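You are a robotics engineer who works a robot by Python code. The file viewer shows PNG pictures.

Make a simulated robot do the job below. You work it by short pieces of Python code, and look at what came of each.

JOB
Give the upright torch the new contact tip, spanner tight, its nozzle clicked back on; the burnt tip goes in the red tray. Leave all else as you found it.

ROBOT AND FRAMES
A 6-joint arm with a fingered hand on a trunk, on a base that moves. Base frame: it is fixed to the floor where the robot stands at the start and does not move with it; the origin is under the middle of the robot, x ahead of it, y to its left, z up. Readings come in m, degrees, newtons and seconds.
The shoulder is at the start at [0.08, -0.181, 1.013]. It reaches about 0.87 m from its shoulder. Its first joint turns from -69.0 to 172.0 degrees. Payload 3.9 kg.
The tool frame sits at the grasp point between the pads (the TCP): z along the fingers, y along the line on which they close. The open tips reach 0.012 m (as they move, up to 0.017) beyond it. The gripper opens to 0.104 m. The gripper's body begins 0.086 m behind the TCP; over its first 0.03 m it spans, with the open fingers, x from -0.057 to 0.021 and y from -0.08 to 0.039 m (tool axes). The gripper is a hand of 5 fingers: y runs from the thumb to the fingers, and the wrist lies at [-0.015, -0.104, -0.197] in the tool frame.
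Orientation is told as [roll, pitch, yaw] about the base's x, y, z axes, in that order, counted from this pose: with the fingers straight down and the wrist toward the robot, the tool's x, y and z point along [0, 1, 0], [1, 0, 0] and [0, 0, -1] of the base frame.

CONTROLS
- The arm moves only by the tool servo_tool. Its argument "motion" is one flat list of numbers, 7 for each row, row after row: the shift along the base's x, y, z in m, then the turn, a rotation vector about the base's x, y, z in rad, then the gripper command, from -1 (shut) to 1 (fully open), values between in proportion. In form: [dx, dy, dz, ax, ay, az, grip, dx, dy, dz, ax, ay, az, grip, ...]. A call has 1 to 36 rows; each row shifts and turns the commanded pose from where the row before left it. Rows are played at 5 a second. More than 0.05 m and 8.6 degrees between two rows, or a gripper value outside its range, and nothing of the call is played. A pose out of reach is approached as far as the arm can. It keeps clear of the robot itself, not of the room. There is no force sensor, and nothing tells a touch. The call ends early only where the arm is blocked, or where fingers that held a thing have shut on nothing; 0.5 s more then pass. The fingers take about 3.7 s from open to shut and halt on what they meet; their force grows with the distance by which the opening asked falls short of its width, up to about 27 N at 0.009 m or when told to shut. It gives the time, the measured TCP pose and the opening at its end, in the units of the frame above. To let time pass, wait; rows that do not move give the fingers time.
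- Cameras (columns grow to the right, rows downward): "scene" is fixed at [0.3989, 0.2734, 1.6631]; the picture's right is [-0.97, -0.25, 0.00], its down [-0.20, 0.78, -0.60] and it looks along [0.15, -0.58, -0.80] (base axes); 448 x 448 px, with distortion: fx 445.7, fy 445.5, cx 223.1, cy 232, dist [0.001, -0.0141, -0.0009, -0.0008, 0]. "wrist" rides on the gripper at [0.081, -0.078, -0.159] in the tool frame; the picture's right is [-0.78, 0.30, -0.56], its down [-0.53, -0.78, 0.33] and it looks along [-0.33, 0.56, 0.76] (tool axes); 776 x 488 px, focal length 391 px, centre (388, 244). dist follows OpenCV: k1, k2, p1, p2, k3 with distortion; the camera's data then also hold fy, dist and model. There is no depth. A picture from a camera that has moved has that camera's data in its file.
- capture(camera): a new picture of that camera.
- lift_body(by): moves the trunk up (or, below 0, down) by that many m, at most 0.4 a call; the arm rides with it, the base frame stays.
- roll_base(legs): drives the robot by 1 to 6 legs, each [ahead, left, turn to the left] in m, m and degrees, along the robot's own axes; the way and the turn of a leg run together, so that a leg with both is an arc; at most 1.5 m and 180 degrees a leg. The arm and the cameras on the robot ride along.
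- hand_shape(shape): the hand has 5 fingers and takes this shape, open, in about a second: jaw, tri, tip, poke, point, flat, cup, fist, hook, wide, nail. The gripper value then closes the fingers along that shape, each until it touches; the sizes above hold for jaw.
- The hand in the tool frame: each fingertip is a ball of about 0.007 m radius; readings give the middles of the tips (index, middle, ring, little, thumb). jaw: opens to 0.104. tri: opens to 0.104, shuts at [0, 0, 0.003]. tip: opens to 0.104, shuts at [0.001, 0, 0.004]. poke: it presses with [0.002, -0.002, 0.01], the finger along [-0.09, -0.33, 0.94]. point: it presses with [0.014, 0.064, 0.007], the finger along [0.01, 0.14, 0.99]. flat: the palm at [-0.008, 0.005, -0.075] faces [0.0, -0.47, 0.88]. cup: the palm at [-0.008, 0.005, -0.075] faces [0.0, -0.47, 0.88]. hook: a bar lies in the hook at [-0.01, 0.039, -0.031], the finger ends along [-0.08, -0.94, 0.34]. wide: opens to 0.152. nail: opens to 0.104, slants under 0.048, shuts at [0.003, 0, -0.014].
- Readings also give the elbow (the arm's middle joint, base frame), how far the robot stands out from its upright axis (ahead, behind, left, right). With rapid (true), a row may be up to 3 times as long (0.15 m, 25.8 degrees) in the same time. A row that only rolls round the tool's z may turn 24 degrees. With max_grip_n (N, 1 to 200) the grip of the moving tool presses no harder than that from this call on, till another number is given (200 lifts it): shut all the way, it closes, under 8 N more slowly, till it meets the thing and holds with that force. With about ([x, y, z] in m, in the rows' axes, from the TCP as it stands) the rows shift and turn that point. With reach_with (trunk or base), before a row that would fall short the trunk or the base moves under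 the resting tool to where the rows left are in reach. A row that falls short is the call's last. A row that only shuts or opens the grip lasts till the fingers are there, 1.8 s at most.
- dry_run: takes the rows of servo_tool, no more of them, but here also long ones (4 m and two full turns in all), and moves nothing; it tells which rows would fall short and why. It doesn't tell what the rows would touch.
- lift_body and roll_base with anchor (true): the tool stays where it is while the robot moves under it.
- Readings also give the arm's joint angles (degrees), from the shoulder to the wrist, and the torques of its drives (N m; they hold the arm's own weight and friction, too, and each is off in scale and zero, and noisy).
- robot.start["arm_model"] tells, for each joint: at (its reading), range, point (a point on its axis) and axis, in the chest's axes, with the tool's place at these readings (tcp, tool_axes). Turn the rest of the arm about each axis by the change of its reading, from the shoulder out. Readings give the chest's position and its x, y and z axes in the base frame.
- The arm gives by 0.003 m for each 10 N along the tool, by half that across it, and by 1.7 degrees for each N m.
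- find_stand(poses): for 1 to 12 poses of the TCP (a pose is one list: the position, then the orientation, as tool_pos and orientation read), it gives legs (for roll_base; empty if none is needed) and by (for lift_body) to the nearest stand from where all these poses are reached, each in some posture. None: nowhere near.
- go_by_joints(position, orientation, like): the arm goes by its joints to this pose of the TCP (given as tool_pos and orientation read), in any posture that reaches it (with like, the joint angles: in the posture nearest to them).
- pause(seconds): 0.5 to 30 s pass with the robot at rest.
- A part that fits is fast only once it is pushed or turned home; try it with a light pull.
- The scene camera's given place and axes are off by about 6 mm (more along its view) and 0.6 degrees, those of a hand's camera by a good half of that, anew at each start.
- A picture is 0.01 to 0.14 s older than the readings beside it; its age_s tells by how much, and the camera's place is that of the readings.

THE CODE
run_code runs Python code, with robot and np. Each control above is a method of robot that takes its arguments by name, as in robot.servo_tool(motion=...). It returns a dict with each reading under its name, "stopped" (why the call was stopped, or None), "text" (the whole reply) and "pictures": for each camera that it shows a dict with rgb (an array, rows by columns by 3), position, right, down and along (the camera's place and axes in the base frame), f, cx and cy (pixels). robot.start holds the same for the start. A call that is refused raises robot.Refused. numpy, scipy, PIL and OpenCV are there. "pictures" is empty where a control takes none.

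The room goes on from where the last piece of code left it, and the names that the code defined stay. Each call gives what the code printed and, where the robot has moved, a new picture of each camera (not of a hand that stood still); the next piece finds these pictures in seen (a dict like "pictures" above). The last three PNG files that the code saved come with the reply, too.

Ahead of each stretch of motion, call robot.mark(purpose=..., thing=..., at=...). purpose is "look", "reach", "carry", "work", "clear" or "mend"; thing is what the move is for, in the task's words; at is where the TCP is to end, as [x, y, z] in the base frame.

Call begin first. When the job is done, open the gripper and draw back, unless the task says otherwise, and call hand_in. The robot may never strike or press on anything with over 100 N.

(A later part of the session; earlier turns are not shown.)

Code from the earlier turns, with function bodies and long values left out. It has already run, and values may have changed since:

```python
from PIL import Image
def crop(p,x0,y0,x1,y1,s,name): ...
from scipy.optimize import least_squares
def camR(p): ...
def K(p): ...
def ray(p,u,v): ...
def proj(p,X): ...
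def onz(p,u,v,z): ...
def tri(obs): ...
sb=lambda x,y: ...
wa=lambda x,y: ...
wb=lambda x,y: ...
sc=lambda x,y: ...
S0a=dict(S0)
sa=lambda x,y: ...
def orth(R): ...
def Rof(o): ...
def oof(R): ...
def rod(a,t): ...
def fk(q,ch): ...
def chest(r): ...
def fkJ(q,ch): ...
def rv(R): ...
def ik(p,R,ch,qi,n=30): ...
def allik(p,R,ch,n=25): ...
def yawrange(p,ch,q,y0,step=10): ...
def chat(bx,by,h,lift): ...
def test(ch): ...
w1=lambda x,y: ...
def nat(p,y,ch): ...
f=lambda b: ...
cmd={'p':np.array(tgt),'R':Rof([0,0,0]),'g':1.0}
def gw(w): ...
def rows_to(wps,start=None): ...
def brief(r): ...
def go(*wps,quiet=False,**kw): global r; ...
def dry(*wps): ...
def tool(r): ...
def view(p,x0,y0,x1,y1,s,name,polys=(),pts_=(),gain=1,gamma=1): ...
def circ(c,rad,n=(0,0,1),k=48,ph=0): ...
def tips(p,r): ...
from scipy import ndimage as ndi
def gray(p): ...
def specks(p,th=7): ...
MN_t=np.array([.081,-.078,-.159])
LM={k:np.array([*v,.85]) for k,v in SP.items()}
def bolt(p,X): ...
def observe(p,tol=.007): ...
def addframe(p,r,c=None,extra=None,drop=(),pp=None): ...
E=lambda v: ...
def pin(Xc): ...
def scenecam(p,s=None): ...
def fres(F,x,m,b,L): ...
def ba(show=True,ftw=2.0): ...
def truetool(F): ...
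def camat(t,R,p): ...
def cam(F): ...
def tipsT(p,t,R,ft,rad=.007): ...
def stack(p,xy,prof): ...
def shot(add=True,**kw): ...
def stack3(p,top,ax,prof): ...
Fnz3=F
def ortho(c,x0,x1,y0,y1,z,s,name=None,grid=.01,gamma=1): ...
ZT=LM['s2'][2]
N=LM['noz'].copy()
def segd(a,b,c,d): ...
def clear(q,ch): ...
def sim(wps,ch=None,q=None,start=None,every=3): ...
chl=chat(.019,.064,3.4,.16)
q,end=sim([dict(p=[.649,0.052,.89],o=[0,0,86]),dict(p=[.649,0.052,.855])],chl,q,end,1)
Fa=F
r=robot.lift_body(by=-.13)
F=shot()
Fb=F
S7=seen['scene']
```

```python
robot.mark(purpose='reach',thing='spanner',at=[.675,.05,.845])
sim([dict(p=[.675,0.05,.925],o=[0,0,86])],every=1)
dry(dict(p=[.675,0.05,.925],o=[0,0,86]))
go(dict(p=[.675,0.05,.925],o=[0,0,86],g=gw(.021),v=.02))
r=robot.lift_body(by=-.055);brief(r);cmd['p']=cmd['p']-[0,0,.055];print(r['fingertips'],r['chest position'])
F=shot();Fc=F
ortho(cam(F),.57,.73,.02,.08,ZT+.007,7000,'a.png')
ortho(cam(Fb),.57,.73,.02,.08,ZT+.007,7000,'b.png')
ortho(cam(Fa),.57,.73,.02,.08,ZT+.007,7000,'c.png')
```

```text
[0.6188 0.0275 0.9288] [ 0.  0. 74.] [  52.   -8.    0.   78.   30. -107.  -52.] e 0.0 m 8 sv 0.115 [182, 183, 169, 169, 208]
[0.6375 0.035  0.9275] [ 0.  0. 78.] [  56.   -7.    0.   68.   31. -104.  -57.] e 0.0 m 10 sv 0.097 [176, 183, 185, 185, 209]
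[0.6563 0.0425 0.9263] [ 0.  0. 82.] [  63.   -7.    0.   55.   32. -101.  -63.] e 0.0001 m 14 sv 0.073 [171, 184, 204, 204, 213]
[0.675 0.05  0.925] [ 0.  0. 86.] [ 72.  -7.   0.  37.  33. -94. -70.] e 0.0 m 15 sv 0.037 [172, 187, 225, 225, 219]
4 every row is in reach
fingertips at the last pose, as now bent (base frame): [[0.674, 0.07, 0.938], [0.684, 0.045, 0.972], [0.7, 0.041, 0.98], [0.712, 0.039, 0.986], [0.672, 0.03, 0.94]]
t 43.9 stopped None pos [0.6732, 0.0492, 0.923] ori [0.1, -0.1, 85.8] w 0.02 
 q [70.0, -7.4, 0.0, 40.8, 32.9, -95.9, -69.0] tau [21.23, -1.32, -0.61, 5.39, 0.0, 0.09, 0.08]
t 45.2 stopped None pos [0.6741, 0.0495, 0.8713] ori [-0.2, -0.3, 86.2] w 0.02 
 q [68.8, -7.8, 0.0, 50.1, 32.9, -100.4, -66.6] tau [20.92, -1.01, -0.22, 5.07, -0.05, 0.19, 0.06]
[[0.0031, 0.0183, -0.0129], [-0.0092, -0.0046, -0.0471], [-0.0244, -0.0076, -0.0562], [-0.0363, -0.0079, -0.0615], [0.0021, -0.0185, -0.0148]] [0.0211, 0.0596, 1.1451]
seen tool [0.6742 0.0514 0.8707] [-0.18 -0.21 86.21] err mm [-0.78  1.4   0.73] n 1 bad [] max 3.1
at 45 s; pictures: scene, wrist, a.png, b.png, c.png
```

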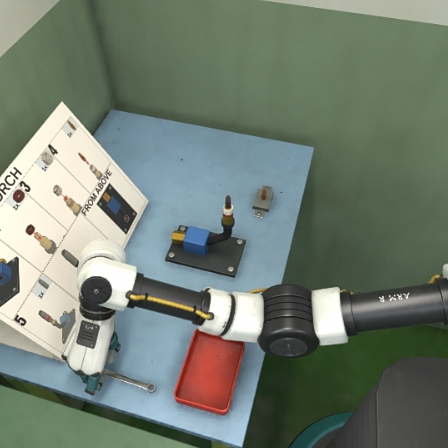

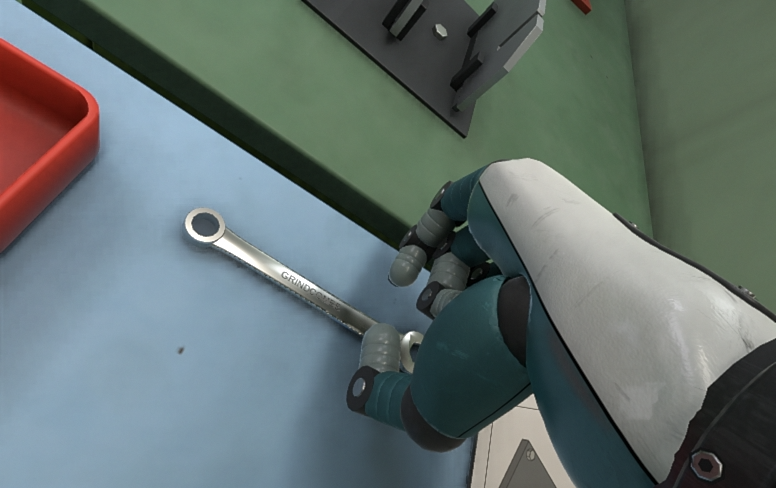

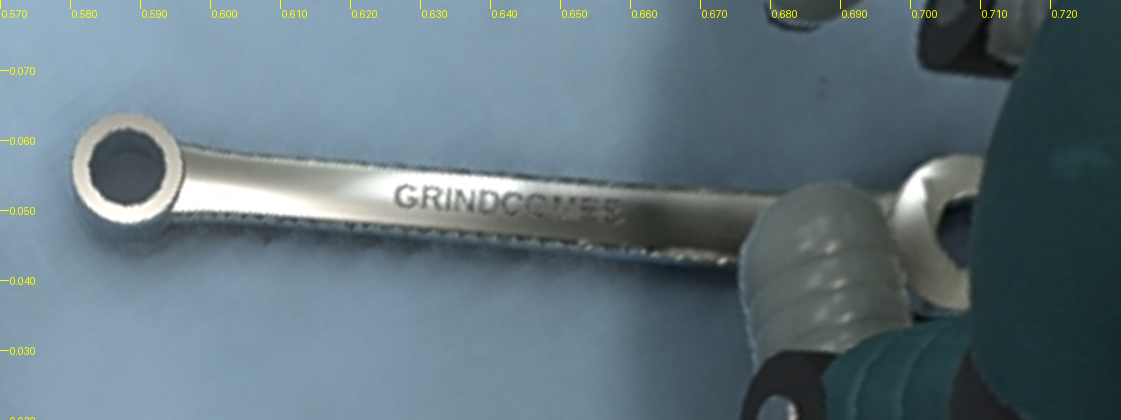

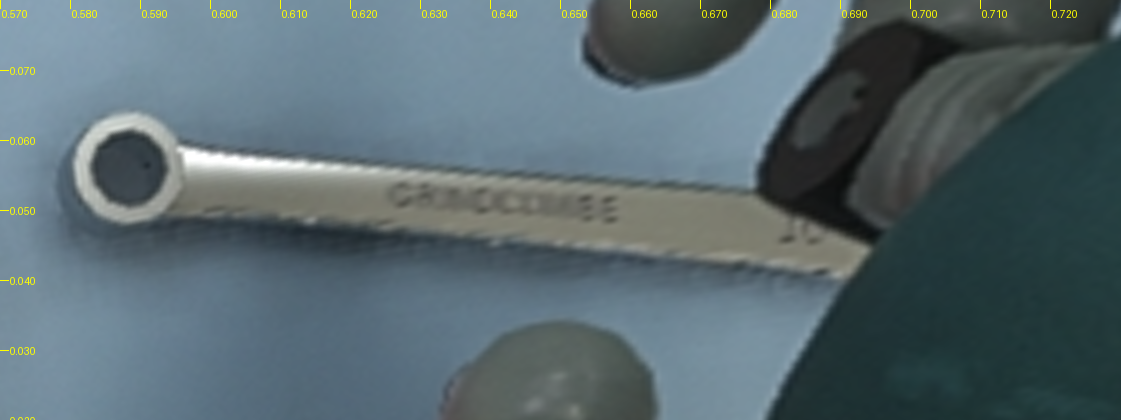

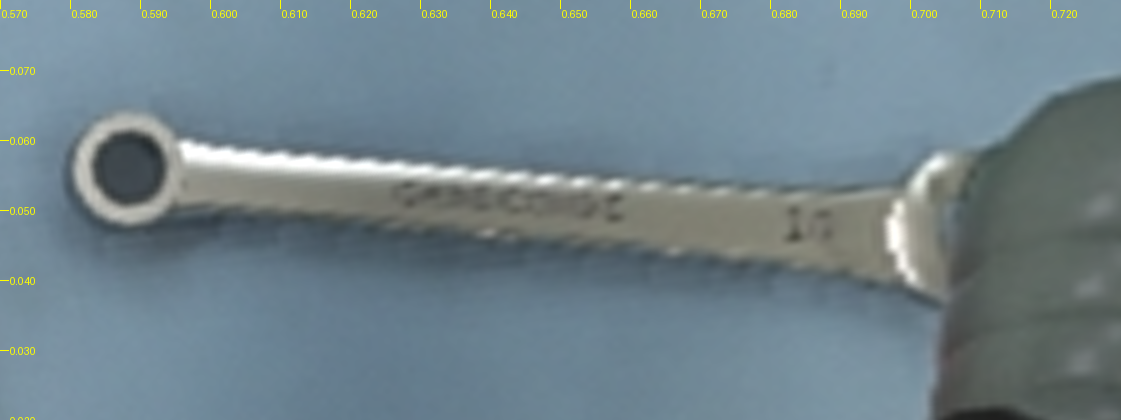

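```python
ortho(cam(F),.577,.60,.045,.068,ZT+.007,40000,'c.png',grid=.005)
go(dict(p=[.6755,.0483,.853],v=.007),dict(p=[.6755,.0483,.846],v=.0035))
F=shot(add=False);Fd=F
go(dict(p=[.6755,.0483,.8435],n=1));print(r['fingertips'])
F=shot(add=False)
view(F['p'],310,220,470,400,5.5,'a.png',gamma=.8)
```

```text
t 46.9 stopped None pos [0.6758, 0.0483, 0.8454] ori [0.1, -0.2, 86.3] w 0.02 
 q [67.9, -7.5, 0.0, 47.3, 32.6, -97.5, -68.8] tau [21.12, -0.96, -0.31, 4.74, 0.01, 0.18, 0.09]
seen tool [0.6748 0.0495 0.8455] [ 0.02 -0.13 86.24] err mm [-0.69  1.16 -0.48] n 1 bad [] max 3.4
t 47.4 stopped None pos [0.6758, 0.0484, 0.8439] ori [0.0, -0.3, 86.3] w 0.0202 
 q [67.9, -7.5, 0.0, 46.8, 32.7, -97.1, -69.1] tau [20.41, -0.47, -0.82, 5.11, -0.15, 0.11, 0.08]
[[0.0031, 0.0183, -0.0129], [-0.0092, -0.0046, -0.0471], [-0.0244, -0.0076, -0.0562], [-0.0363, -0.0079, -0.0615], [0.0021, -0.0185, -0.0148]]
seen tool [0.6752 0.0497 0.8433] [-0.01 -0.24 86.28] err mm [-0.32  1.41 -0.17] n 1 bad [] max 2.6
at 47 s; pictures: scene, wrist, c.png, a.png
```

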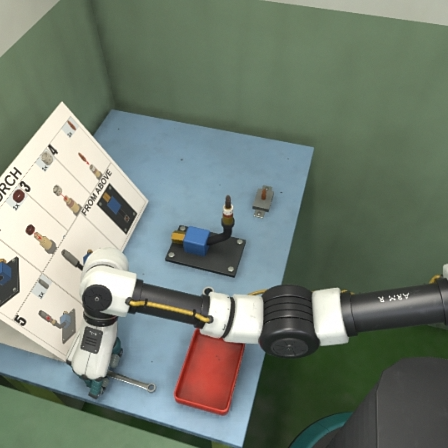

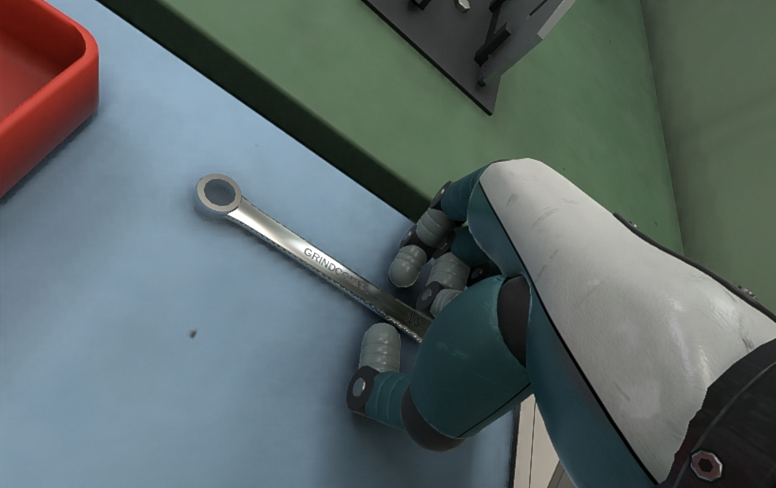

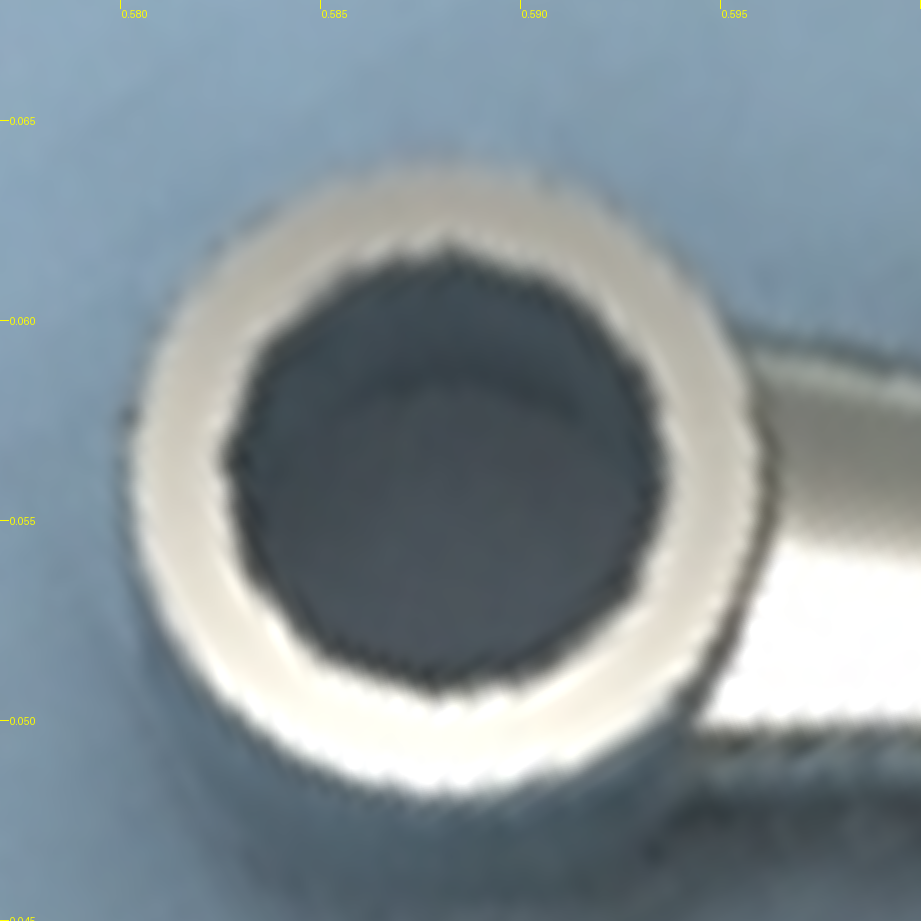

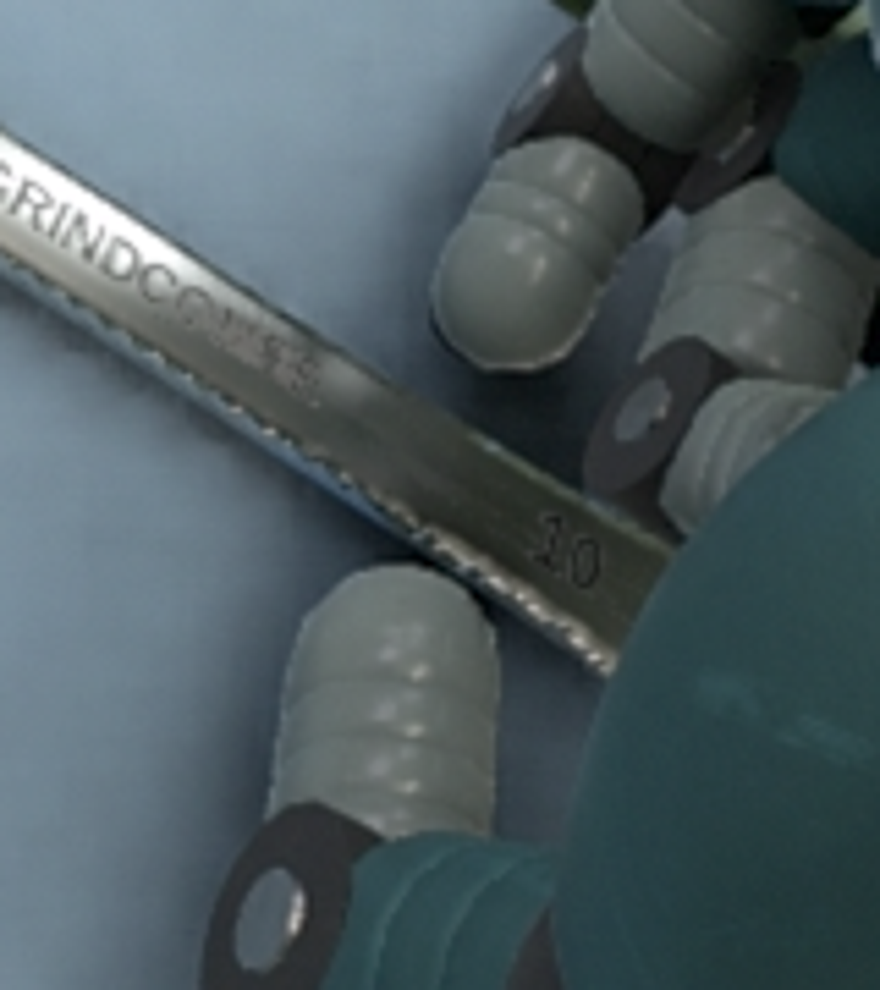

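```python
go(dict(p=[.6755,.0483,.8422],n=1));print(r['fingertips'])
F=shot(add=False)
go(dict(g=-1,n=1),max_grip_n=6);print(r['fingertips'])
F=shot(add=False)
view(F['p'],310,220,470,400,5.5,'a.png',gamma=.8)
```

```text
t 47.9 stopped None pos [0.6755, 0.0484, 0.8432] ori [0.0, -0.3, 86.3] w 0.0202 
 q [68.1, -7.4, 0.0, 46.3, 32.8, -96.8, -69.3] tau [20.45, -0.23, -0.43, 4.45, -0.28, 0.16, 0.07]
[[0.0029, 0.0182, -0.0137], [-0.0092, -0.0046, -0.0471], [-0.0244, -0.0076, -0.0562], [-0.0363, -0.0079, -0.0615], [0.0021, -0.0185, -0.0148]]
seen tool [0.6757 0.049  0.8432] [-0.02 -0.26 86.3 ] err mm [0.22 0.73 1.04] n 1 bad [] max 1.9
t 49.2 stopped None pos [0.6752, 0.0481, 0.8433] ori [-0.1, -0.4, 86.1] w 0.0078 
 q [68.0, -7.4, 0.0, 46.6, 32.7, -96.9, -69.3] tau [19.03, -1.03, -0.54, 3.85, -0.31, -0.21, 0.13]
[[0.0044, 0.0094, -0.0141], [-0.0092, -0.0039, -0.0509], [-0.0246, -0.0069, -0.0591], [-0.0358, -0.0075, -0.0641], [0.003, -0.0125, -0.0151]]
seen tool [0.6755 0.0484 0.8433] [-0.06 -0.3  86.19] err mm [0.04 0.11 1.09] n 1 bad [] max 1.6
at 49 s; pictures: scene, wrist, a.png
```

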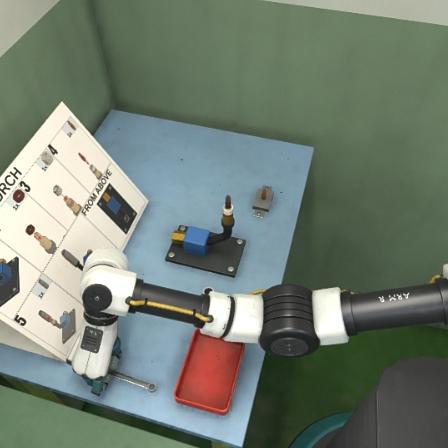

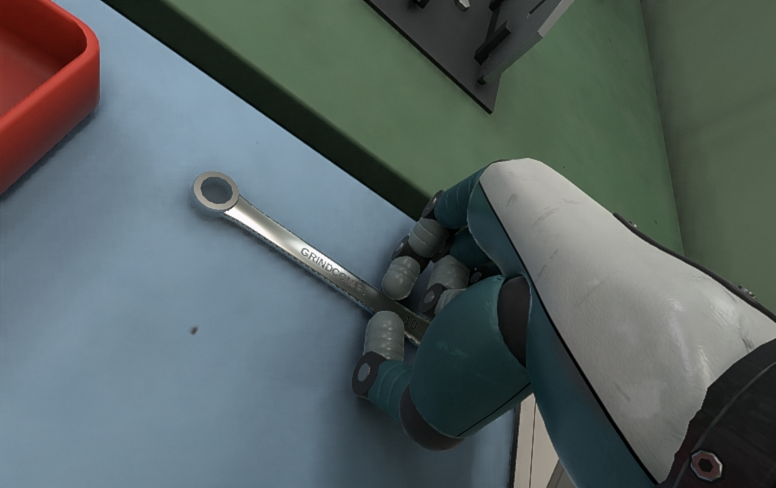

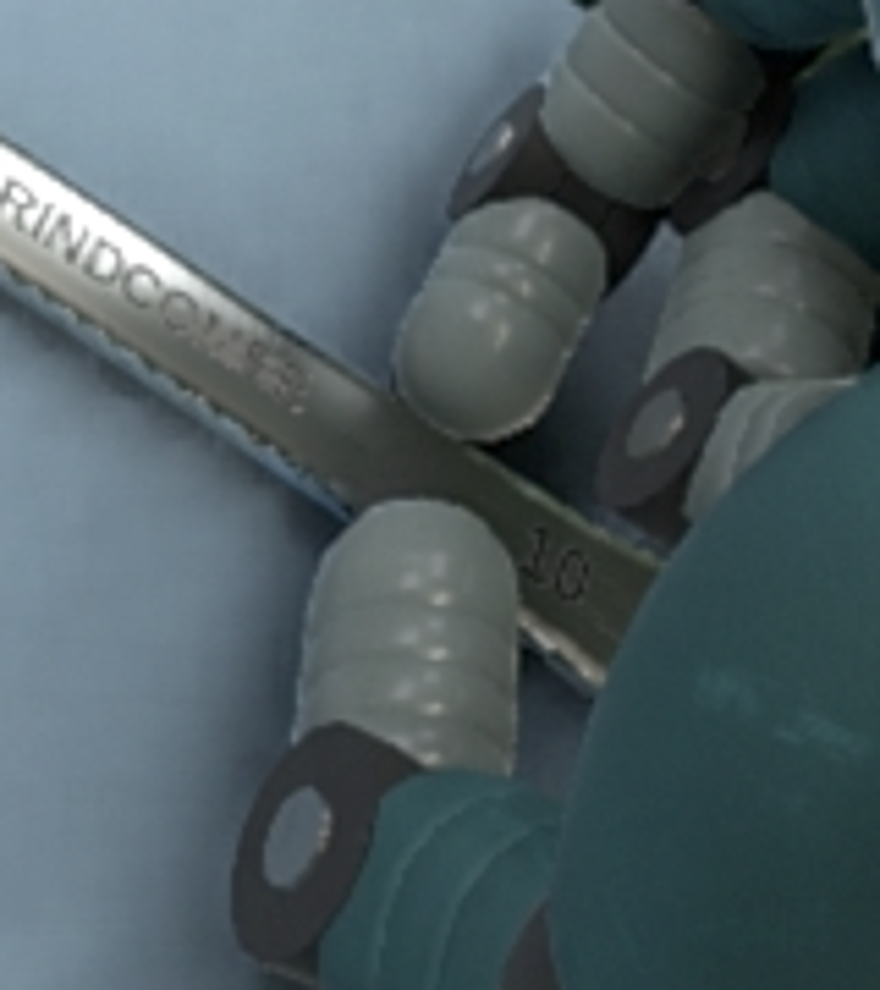

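```python
Fe=F
go(dict(p=[.6755,.0483,.843],n=3),max_grip_n=27);print(r['fingertips'])
F=shot(add=False);Ff=F
view(F['p'],180,150,470,400,3.5,'a.png',gamma=.8)
robot.mark(purpose='carry',thing='spanner',at=[.56,-.338,1.03])
go(dict(p=[.6755,.0483,.859],v=.006));print(r['fingertips'])
F=shot(add=False);Fg=F
view(F['p'],180,150,470,400,3.5,'b.png',gamma=.8)
```

```text
t 50.1 stopped None pos [0.6752, 0.0472, 0.8437] ori [0.0, -0.3, 86.3] w 0.0075 
 q [68.1, -7.4, 0.0, 46.4, 32.7, -97.0, -69.3] tau [19.62, -0.15, 0.1, 4.17, -0.24, 0.08, 0.01]
[[0.0035, 0.0101, -0.0137], [-0.0083, -0.0025, -0.0508], [-0.0253, -0.0057, -0.0585], [-0.0371, -0.0076, -0.0654], [0.0019, -0.0129, -0.015]]
seen tool [0.675  0.0486 0.8435] [ 0.03 -0.23 86.3 ] err mm [-0.46  0.33  0.52] n 1 bad [] max 2.4
t 51.2 stopped None pos [0.6756, 0.0488, 0.8576] ori [-0.1, -0.2, 86.3] w 0.0056 
 q [68.6, -7.6, 0.0, 48.4, 32.8, -98.9, -67.8] tau [21.15, -1.19, -0.49, 5.19, 0.05, 0.13, 0.09]
[[0.0041, 0.0093, -0.0138], [-0.0083, -0.0025, -0.0508], [-0.0253, -0.0057, -0.0585], [-0.0362, -0.0069, -0.0647], [0.002, -0.0128, -0.0147]]
seen tool [0.6752 0.0502 0.858 ] [-0.07 -0.18 86.21] err mm [-0.33  1.87 -0.99] n 1 bad [] max 3.3
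at 51 s; pictures: scene, wrist, a.png, b.png
```

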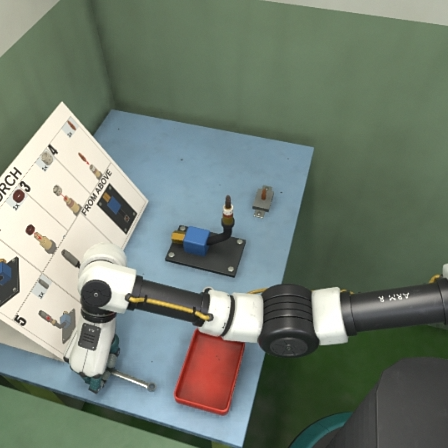

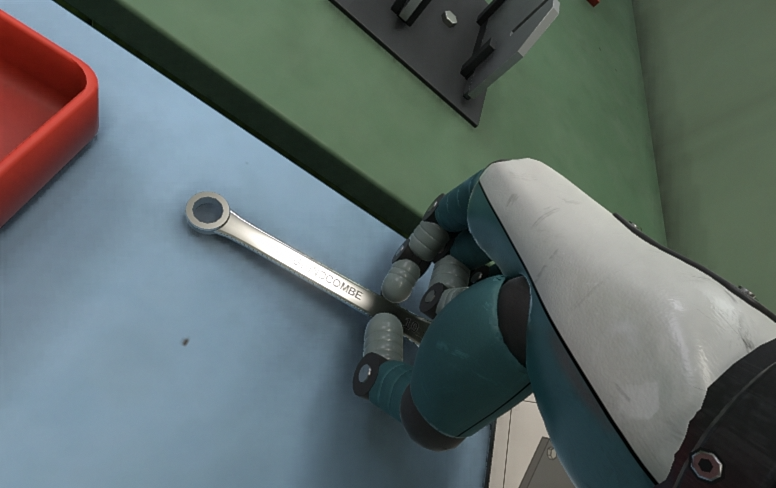

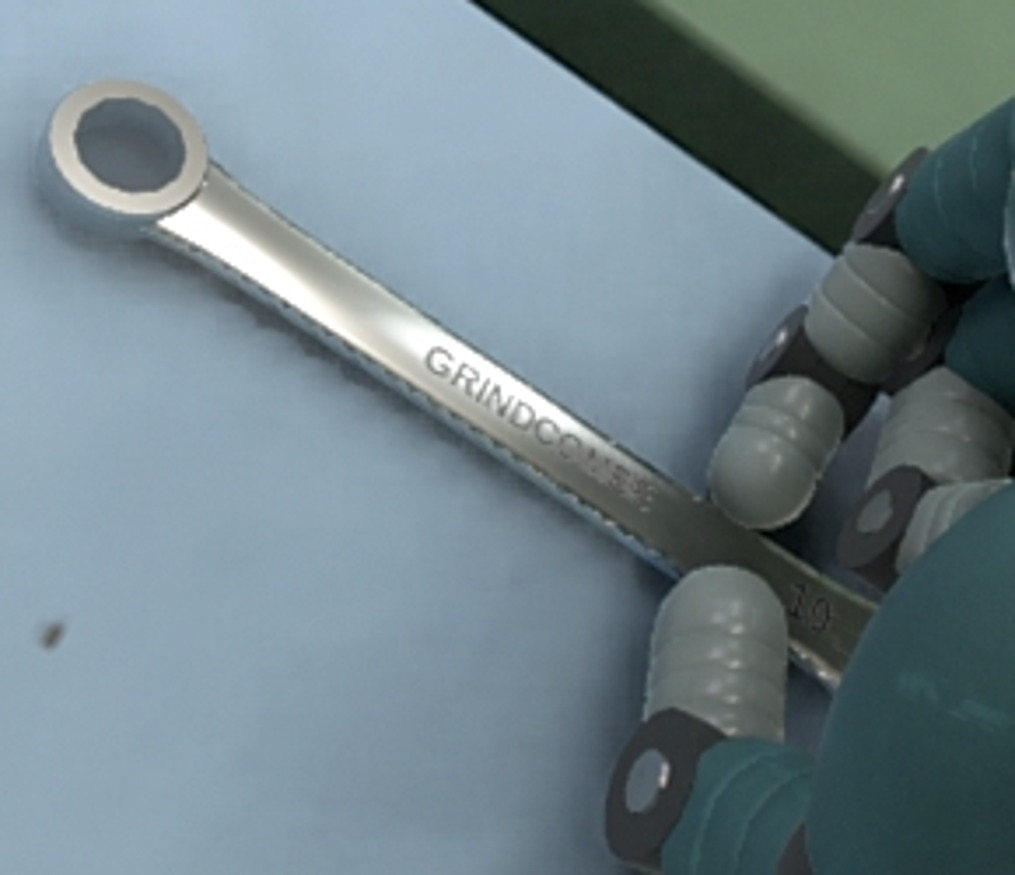

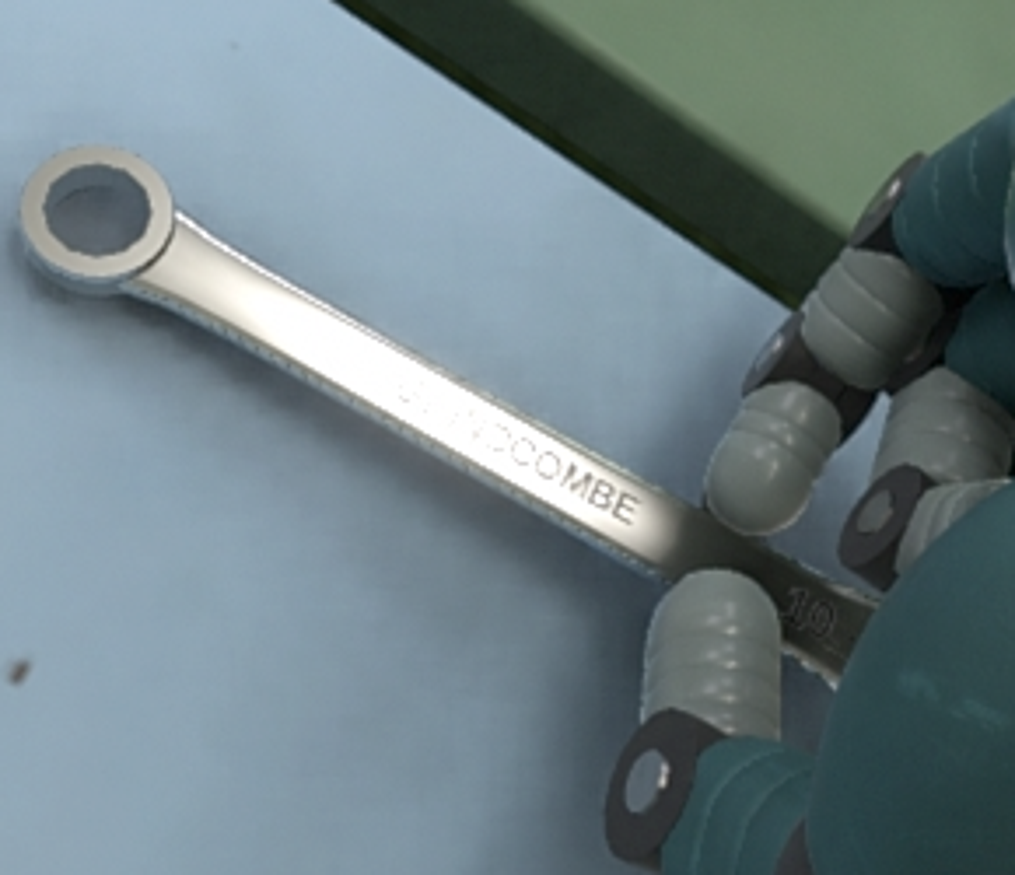

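```python
def toolcam(p): return camat(np.zeros(3),np.eye(3),p)
def edgefit(g,uv,nrm,sign,rng_=2.0):
    s=np.arange(-rng_,rng_+.01,.1);P_=uv[:,None]+nrm[:,None]*s[None,:,None]
    f_=lambda Q:ndi.map_coordinates(g,[Q[...,1],Q[...,0]],order=3,prefilter=False)
    d=f_(P_+nrm[:,None]*.5)-f_(P_-nrm[:,None]*.5);d=np.abs(d) if sign==0 else d*sign
    i=d.argmax(1);return uv+nrm*s[i][:,None],d.max(1)*((i>0)&(i<len(s)-1))
def pj(c,X): return pin((np.asarray(X)-c['position'])@camR(c))
def nrms(uv):
    t=np.roll(uv,-1,0)-np.roll(uv,1,0);n=np.stack([t[:,1],-t[:,0]],1);n/=np.linalg.norm(n,axis=1)[:,None]
    return n*np.sign(((uv-uv.mean(0))*n).sum(1))[:,None]
def ringfit(c,c0,n0,ro=.0079,ri=.0055,fixr=True,sg=(-1,1),it=4):
    g=ndi.spline_filter(c['rgb'][...,0].astype(float));x=np.r_[c0,0,0,ro,ri];n0=np.array(n0,float)
    def mod(x):
        n=n0+[x[3],x[4],0];return [pj(c,circ(x[:3],x[5],n,72)[:-1]),pj(c,circ(x[:3],x[6],n,72)[:-1])]
    for k in range(it):
        M=mod(x);Ns=[nrms(m) for m in M];Es=[edgefit(g,m,n,s,3 if k==0 else 1.5) for m,n,s in zip(M,Ns,sg)]
        def res(x):
            o=[((m-e[0])*n).sum(1)*np.clip(e[1]/25,0,1)/.2 for m,n,e in zip(mod(x),Ns,Es)]
            o.append([(x[5]+x[6]-ro-ri)/1e-6] if fixr else [(x[2]-c0[2])/1e-6]);return np.concatenate(o)
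        so=least_squares(res,x,x_scale=[.001]*3+[.02]*2+[.001]*2,loss='soft_l1');x=so.x
    n=n0+[x[3],x[4],0];return x[:3],n/np.linalg.norm(n),x[5:]*1000,np.sqrt(np.mean(so.fun**2)).round(2)
for F_ in (Fb,Fc,Fd,Fe,Ff):
    print(ringfit(cam(F_),[.5882,.056,ZT+.007],[0,0,1],fixr=False))
c=toolcam(Ff['p']);print(ringfit(c,onz(c,216,192,-.014),[0,0,-1]), onz(c,180+812/3.5-.5,150+607/3.5-.5,-.012))
c=toolcam(Fg['p']);print(ringfit(c,onz(c,207,210,-.012),[0,0,-1]), onz(c,180+812/3.5-.5,150+612/3.5-.5,-.012))
S8=seen['scene']
view(S8,100,350,170,405,12,'a.png')
```

```text
(array([0.5884, 0.056 , 0.8576]), array([ 0.005 , -0.0106,  0.9999]), array([7.8088, 5.4481]), np.float64(1.09))
(array([0.5881, 0.0561, 0.8576]), array([ 0.0059, -0.0068,  1.    ]), array([7.8128, 5.4981]), np.float64(0.87))
(array([0.5881, 0.0562, 0.8576]), array([ 0.0092, -0.0056,  0.9999]), array([7.818 , 5.5505]), np.float64(1.23))
(array([0.5871, 0.0551, 0.8576]), array([ 0.0034, -0.0211,  0.9998]), array([7.8329, 5.555 ]), np.float64(0.89))
(array([0.587 , 0.055 , 0.8576]), array([ 0.0139, -0.0327,  0.9994]), array([7.8508, 5.5562]), np.float64(0.91))
(array([ 0.0883,  0.0007, -0.014 ]), array([-0.0172, -0.0283, -0.9995]), array([7.8475, 5.5525]), np.float64(0.94)) [-0.0108 -0.0021 -0.012 ]
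(array([ 0.088 , -0.0011, -0.0003]), array([ 0.1366, -0.1875, -0.9727]), array([7.8401, 5.5599]), np.float64(0.91)) [-0.011  -0.0028 -0.012 ]
at 51 s; pictures: a.png
```

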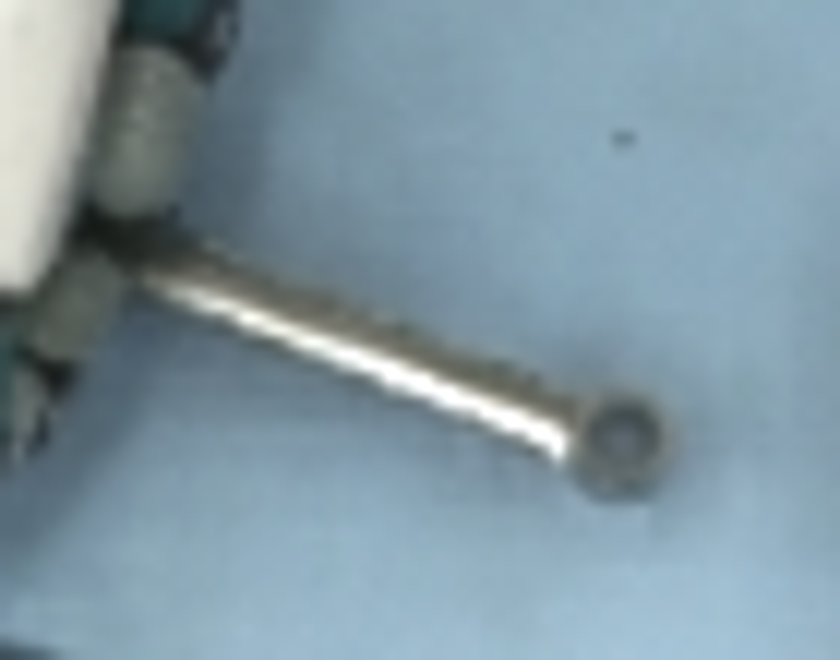

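```python
robot.mark(purpose='mend',thing='spanner',at=[.657,.05,.885])
go(dict(p=[.6755,.0483,.8442],v=.005))
go(dict(g=gw(.024),n=1))
go(dict(p=[.6755,.0483,.86],n=1),dict(p=[.657,.049,.888],n=2))
r=robot.hand_shape(shape='tri');cmd['g']=1.0;print(r['fingertips'],r['width'])
go(dict(p=[.657,.049,.876],g=gw(.024),gnow=True,n=14));print(r['fingertips'])
F=shot(add=False)
ortho(cam(F),.57,.73,.02,.08,ZT+.005,7000,'a.png')
print(ringfit(cam(F),[.5875,.055,ZT+.007],[0,0,1],fixr=False))
```

```text
t 52.4 stopped None pos [0.6751, 0.0485, 0.8448] ori [0.0, -0.2, 86.3] w 0.0057 
 q [68.3, -7.5, 0.0, 46.4, 32.7, -97.1, -69.1] tau [19.77, -0.53, -0.07, 4.33, -0.24, 0.09, 0.05]
t 53.7 stopped None pos [0.6766, 0.0494, 0.844] ori [0.0, -0.2, 86.3] w 0.0252 
 q [68.1, -7.5, 0.0, 46.4, 32.7, -97.0, -69.2] tau [20.95, -0.78, -0.56, 5.4, -0.03, 0.12, 0.11]
t 54.8 stopped None pos [0.658, 0.0501, 0.8886] ori [-0.1, -0.3, 86.3] w 0.0252 
 q [65.3, -8.4, 0.0, 60.5, 33.0, -106.2, -62.8] tau [21.12, -0.48, -0.46, 4.94, 0.14, 0.18, 0.03]
[[0.0085, 0.056, 0.0047], [-0.0086, 0.0521, 0.0044], [-0.0251, -0.0071, -0.0553], [-0.036, -0.008, -0.062], [0.0, -0.0574, 0.0029]] 0.0946
t 60.5 stopped None pos [0.6581, 0.0496, 0.8765] ori [0.0, -0.2, 86.3] w 0.0214 
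 q [64.4, -8.4, 0.0, 59.8, 32.7, -105.1, -63.7] tau [20.25, -1.14, -0.43, 5.17, -0.11, 0.17, 0.01]
[[0.0092, 0.019, 0.004], [-0.0092, 0.0192, 0.0049], [-0.0251, -0.0071, -0.0553], [-0.0367, -0.0082, -0.0623], [0.0004, -0.0194, 0.0028]]
seen tool [0.6563 0.0502 0.8765] [-0.01 -0.2  86.31] err mm [-0.73  1.17  0.49] n 1 bad [] max 2.7
(array([0.5872, 0.0525, 0.8576]), array([ 0.0025, -0.012 ,  0.9999]), array([7.8597, 5.5099]), np.float64(0.84))
at 61 s; pictures: scene, wrist, a.png
```

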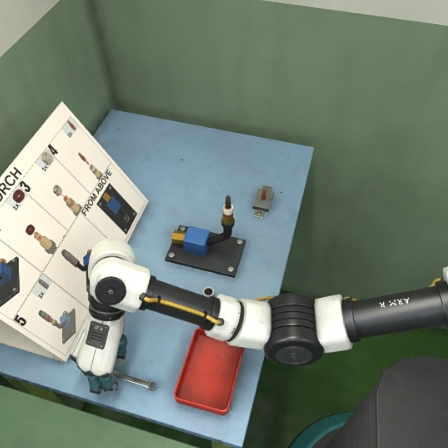

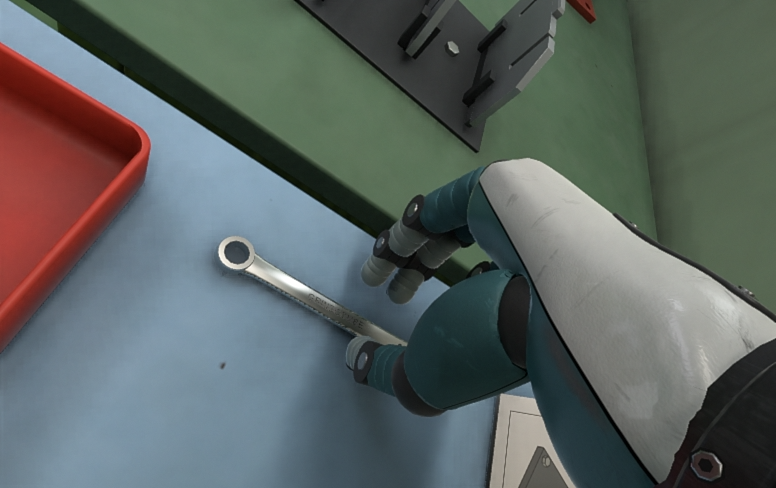

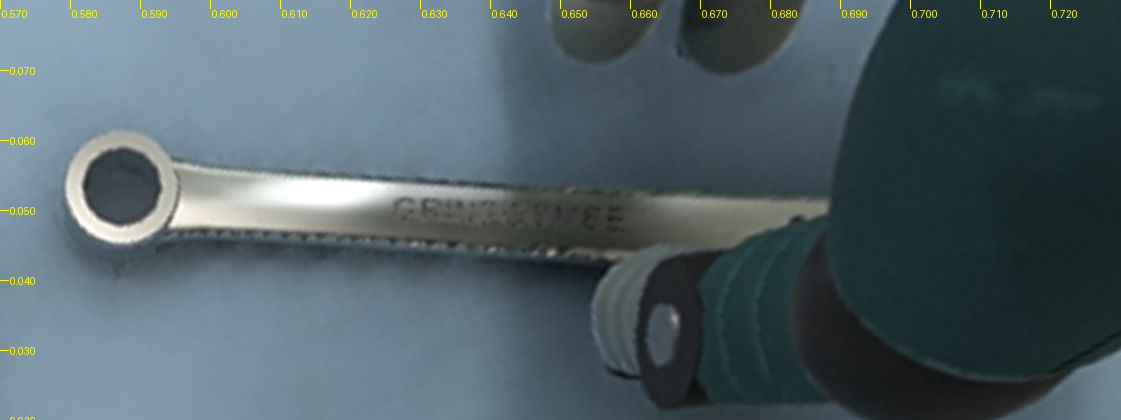

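```python
robot.mark(purpose='reach',thing='spanner',at=[.657,.0478,.8605])
go(dict(p=[.657,.0478,.865],o=[0,0,86.7],n=2),dict(p=[.657,.0478,.8605],n=2));print(r['fingertips'])
F=shot(add=False)
```

```text
t 61.6 stopped None pos [0.6575, 0.0484, 0.8612] ori [-0.2, -0.1, 86.6] w 0.0216 
 q [63.9, -8.2, 0.0, 58.3, 32.5, -103.7, -65.5] tau [18.37, -1.81, -0.49, 3.55, -0.22, 0.16, -0.03]
[[0.0092, 0.019, 0.004], [-0.0092, 0.0192, 0.0049], [-0.0251, -0.0071, -0.0553], [-0.0367, -0.0082, -0.0623], [0.0004, -0.0194, 0.0028]]
seen tool [0.6568 0.0492 0.8617] [-0.18 -0.08 86.63] err mm [-0.23  1.4   1.16] n 1 bad [] max 2.7
at 62 s; pictures: scene, wrist
```

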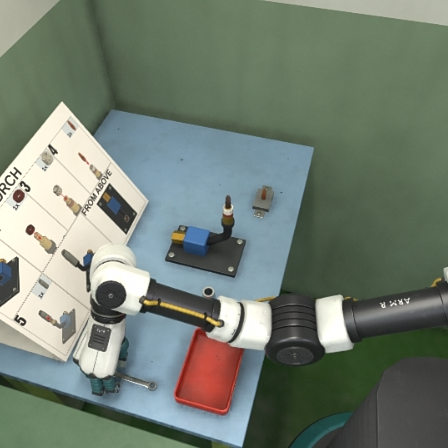

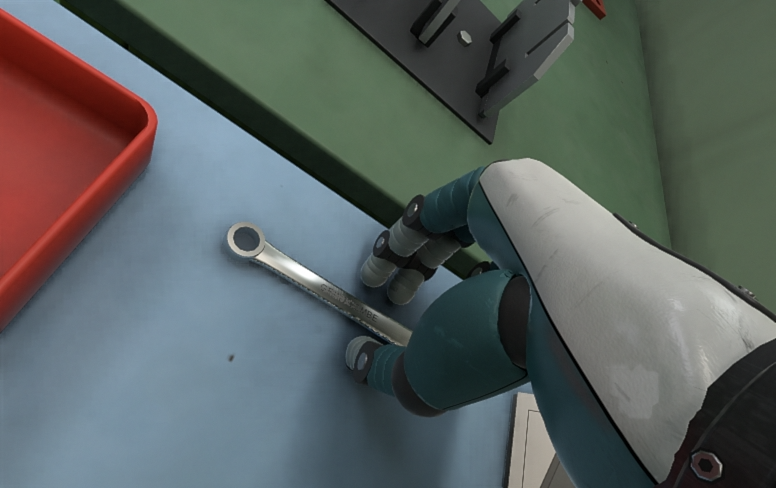

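```python
go(dict(g=-1,n=1),max_grip_n=12);print(r['fingertips'])
F=shot(add=False);c=toolcam(F['p']);RG=ringfit(c,[.0695,0,.004],[0,0,-1]);print(RG)
view(F['p'],210,190,470,400,4,'a.png',gamma=.8)
robot.mark(purpose='carry',thing='spanner',at=[.55,-.324,1.04])
go(dict(p=[.657,.0478,.879],v=.006));print(r['fingertips'])
F=shot(add=False);c=toolcam(F['p']);RG=ringfit(c,RG[0],RG[1]);print(RG)
view(F['p'],210,190,470,400,4,'b.png',gamma=.8)
```

```text
t 63.2 stopped None pos [0.6578, 0.0487, 0.8633] ori [-0.4, -0.3, 86.8] w 0.0006 
 q [64.0, -8.2, 0.0, 58.2, 32.7, -103.6, -65.5] tau [16.58, -0.91, -0.38, 3.88, -0.31, -0.09, 0.07]
[[0.0082, 0.0041, 0.0026], [-0.0078, 0.0053, 0.0043], [-0.0246, -0.0073, -0.0572], [-0.0371, -0.0082, -0.0649], [-0.0003, -0.0071, 0.0018]]
seen tool [0.6571 0.0501 0.8633] [-0.33 -0.25 86.77] err mm [0.13 2.25 2.78] n 1 bad [] max 2.3
(array([ 0.0699, -0.002 ,  0.0061]), array([-0.0023,  0.0084, -1.    ]), array([7.8503, 5.5497]), np.float64(1.05))
t 64.4 stopped None pos [0.6567, 0.048, 0.8787] ori [0.0, -0.3, 86.7] w 0.0001 
 q [65.0, -8.2, 0.0, 59.2, 33.1, -105.4, -64.1] tau [20.63, -1.41, -0.57, 4.55, 0.01, 0.17, 0.16]
[[0.0082, 0.0025, 0.0032], [-0.0095, 0.0081, 0.0052], [-0.0251, -0.0039, -0.0646], [-0.037, -0.0058, -0.0704], [-0.0002, -0.0049, 0.0019]]
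seen tool [0.6575 0.0494 0.8784] [-0.02 -0.25 86.74] err mm [ 0.46  1.6  -0.58] n 1 bad [] max 2.4
(array([ 0.0689, -0.0002,  0.0124]), array([ 0.0446,  0.1445, -0.9885]), array([7.8433, 5.5567]), np.float64(0.8))
at 64 s; pictures: scene, wrist, a.png, b.png
```

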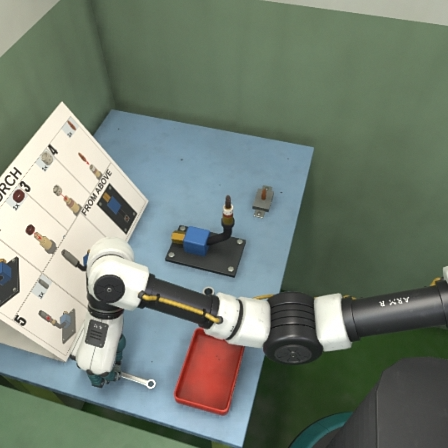

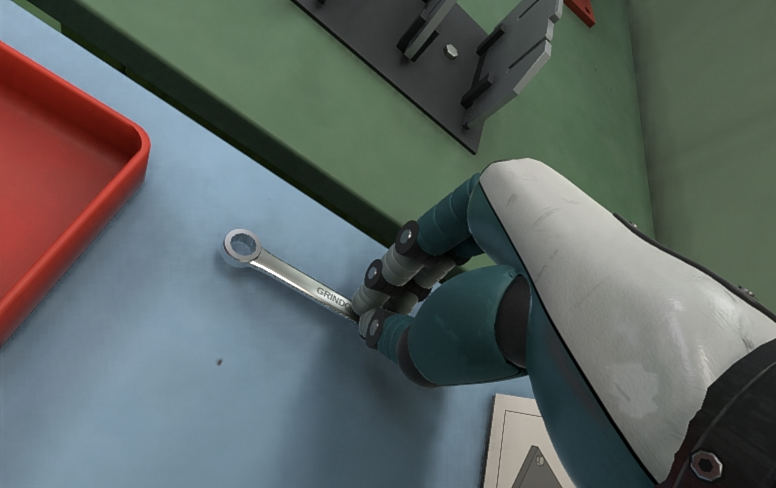

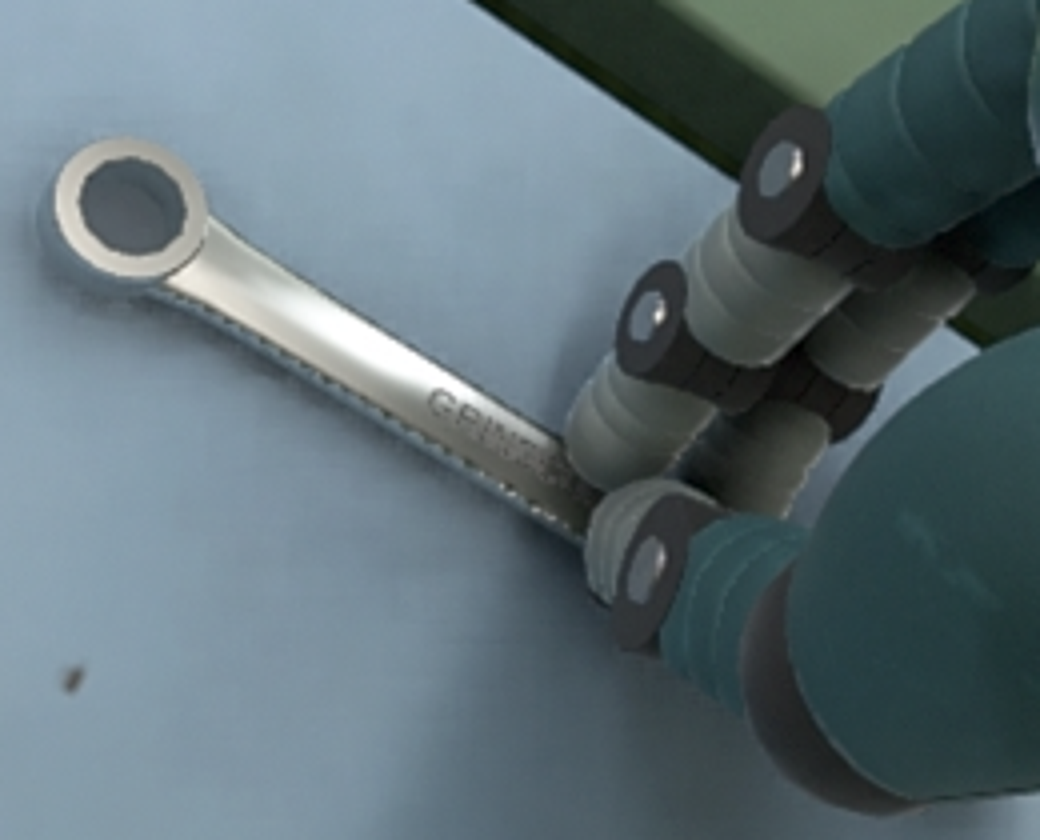

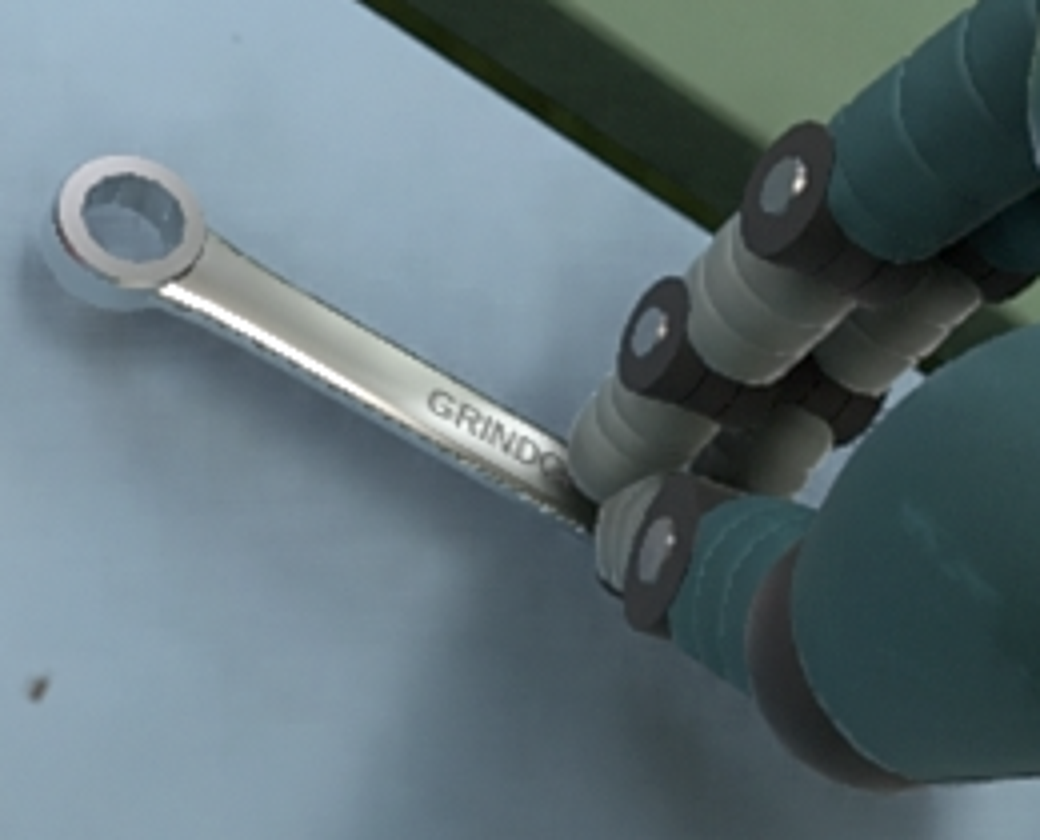

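```python
r=robot.pause(seconds=1.5);print(r['fingertips'])
F=shot(add=False);c=toolcam(F['p']);RG=ringfit(c,RG[0],RG[1]);print(RG)
ortho(cam(Fa),.42,.57,-.08,.09,ZT+.025,5000,'a.png')
ortho(cam(Fnz3),.42,.57,-.08,.09,ZT+.025,5000,'b.png')
ortho(scenecam(S0a),.42,.57,-.08,.09,ZT+.025,5000,'c.png')
```

```text
[[0.0082, 0.0025, 0.0032], [-0.0095, 0.0081, 0.0052], [-0.0251, -0.0039, -0.0646], [-0.037, -0.0058, -0.0704], [-0.0002, -0.0049, 0.0019]]
seen tool [0.6572 0.0495 0.8779] [ 0.   -0.24 86.74] err mm [ 0.24  1.72 -1.06] n 1 bad [] max 2.4
(array([ 0.0689, -0.0002,  0.0123]), array([ 0.0445,  0.1453, -0.9884]), array([7.8441, 5.5559]), np.float64(0.8))
at 66 s; pictures: scene, wrist, a.png, b.png, c.png
```

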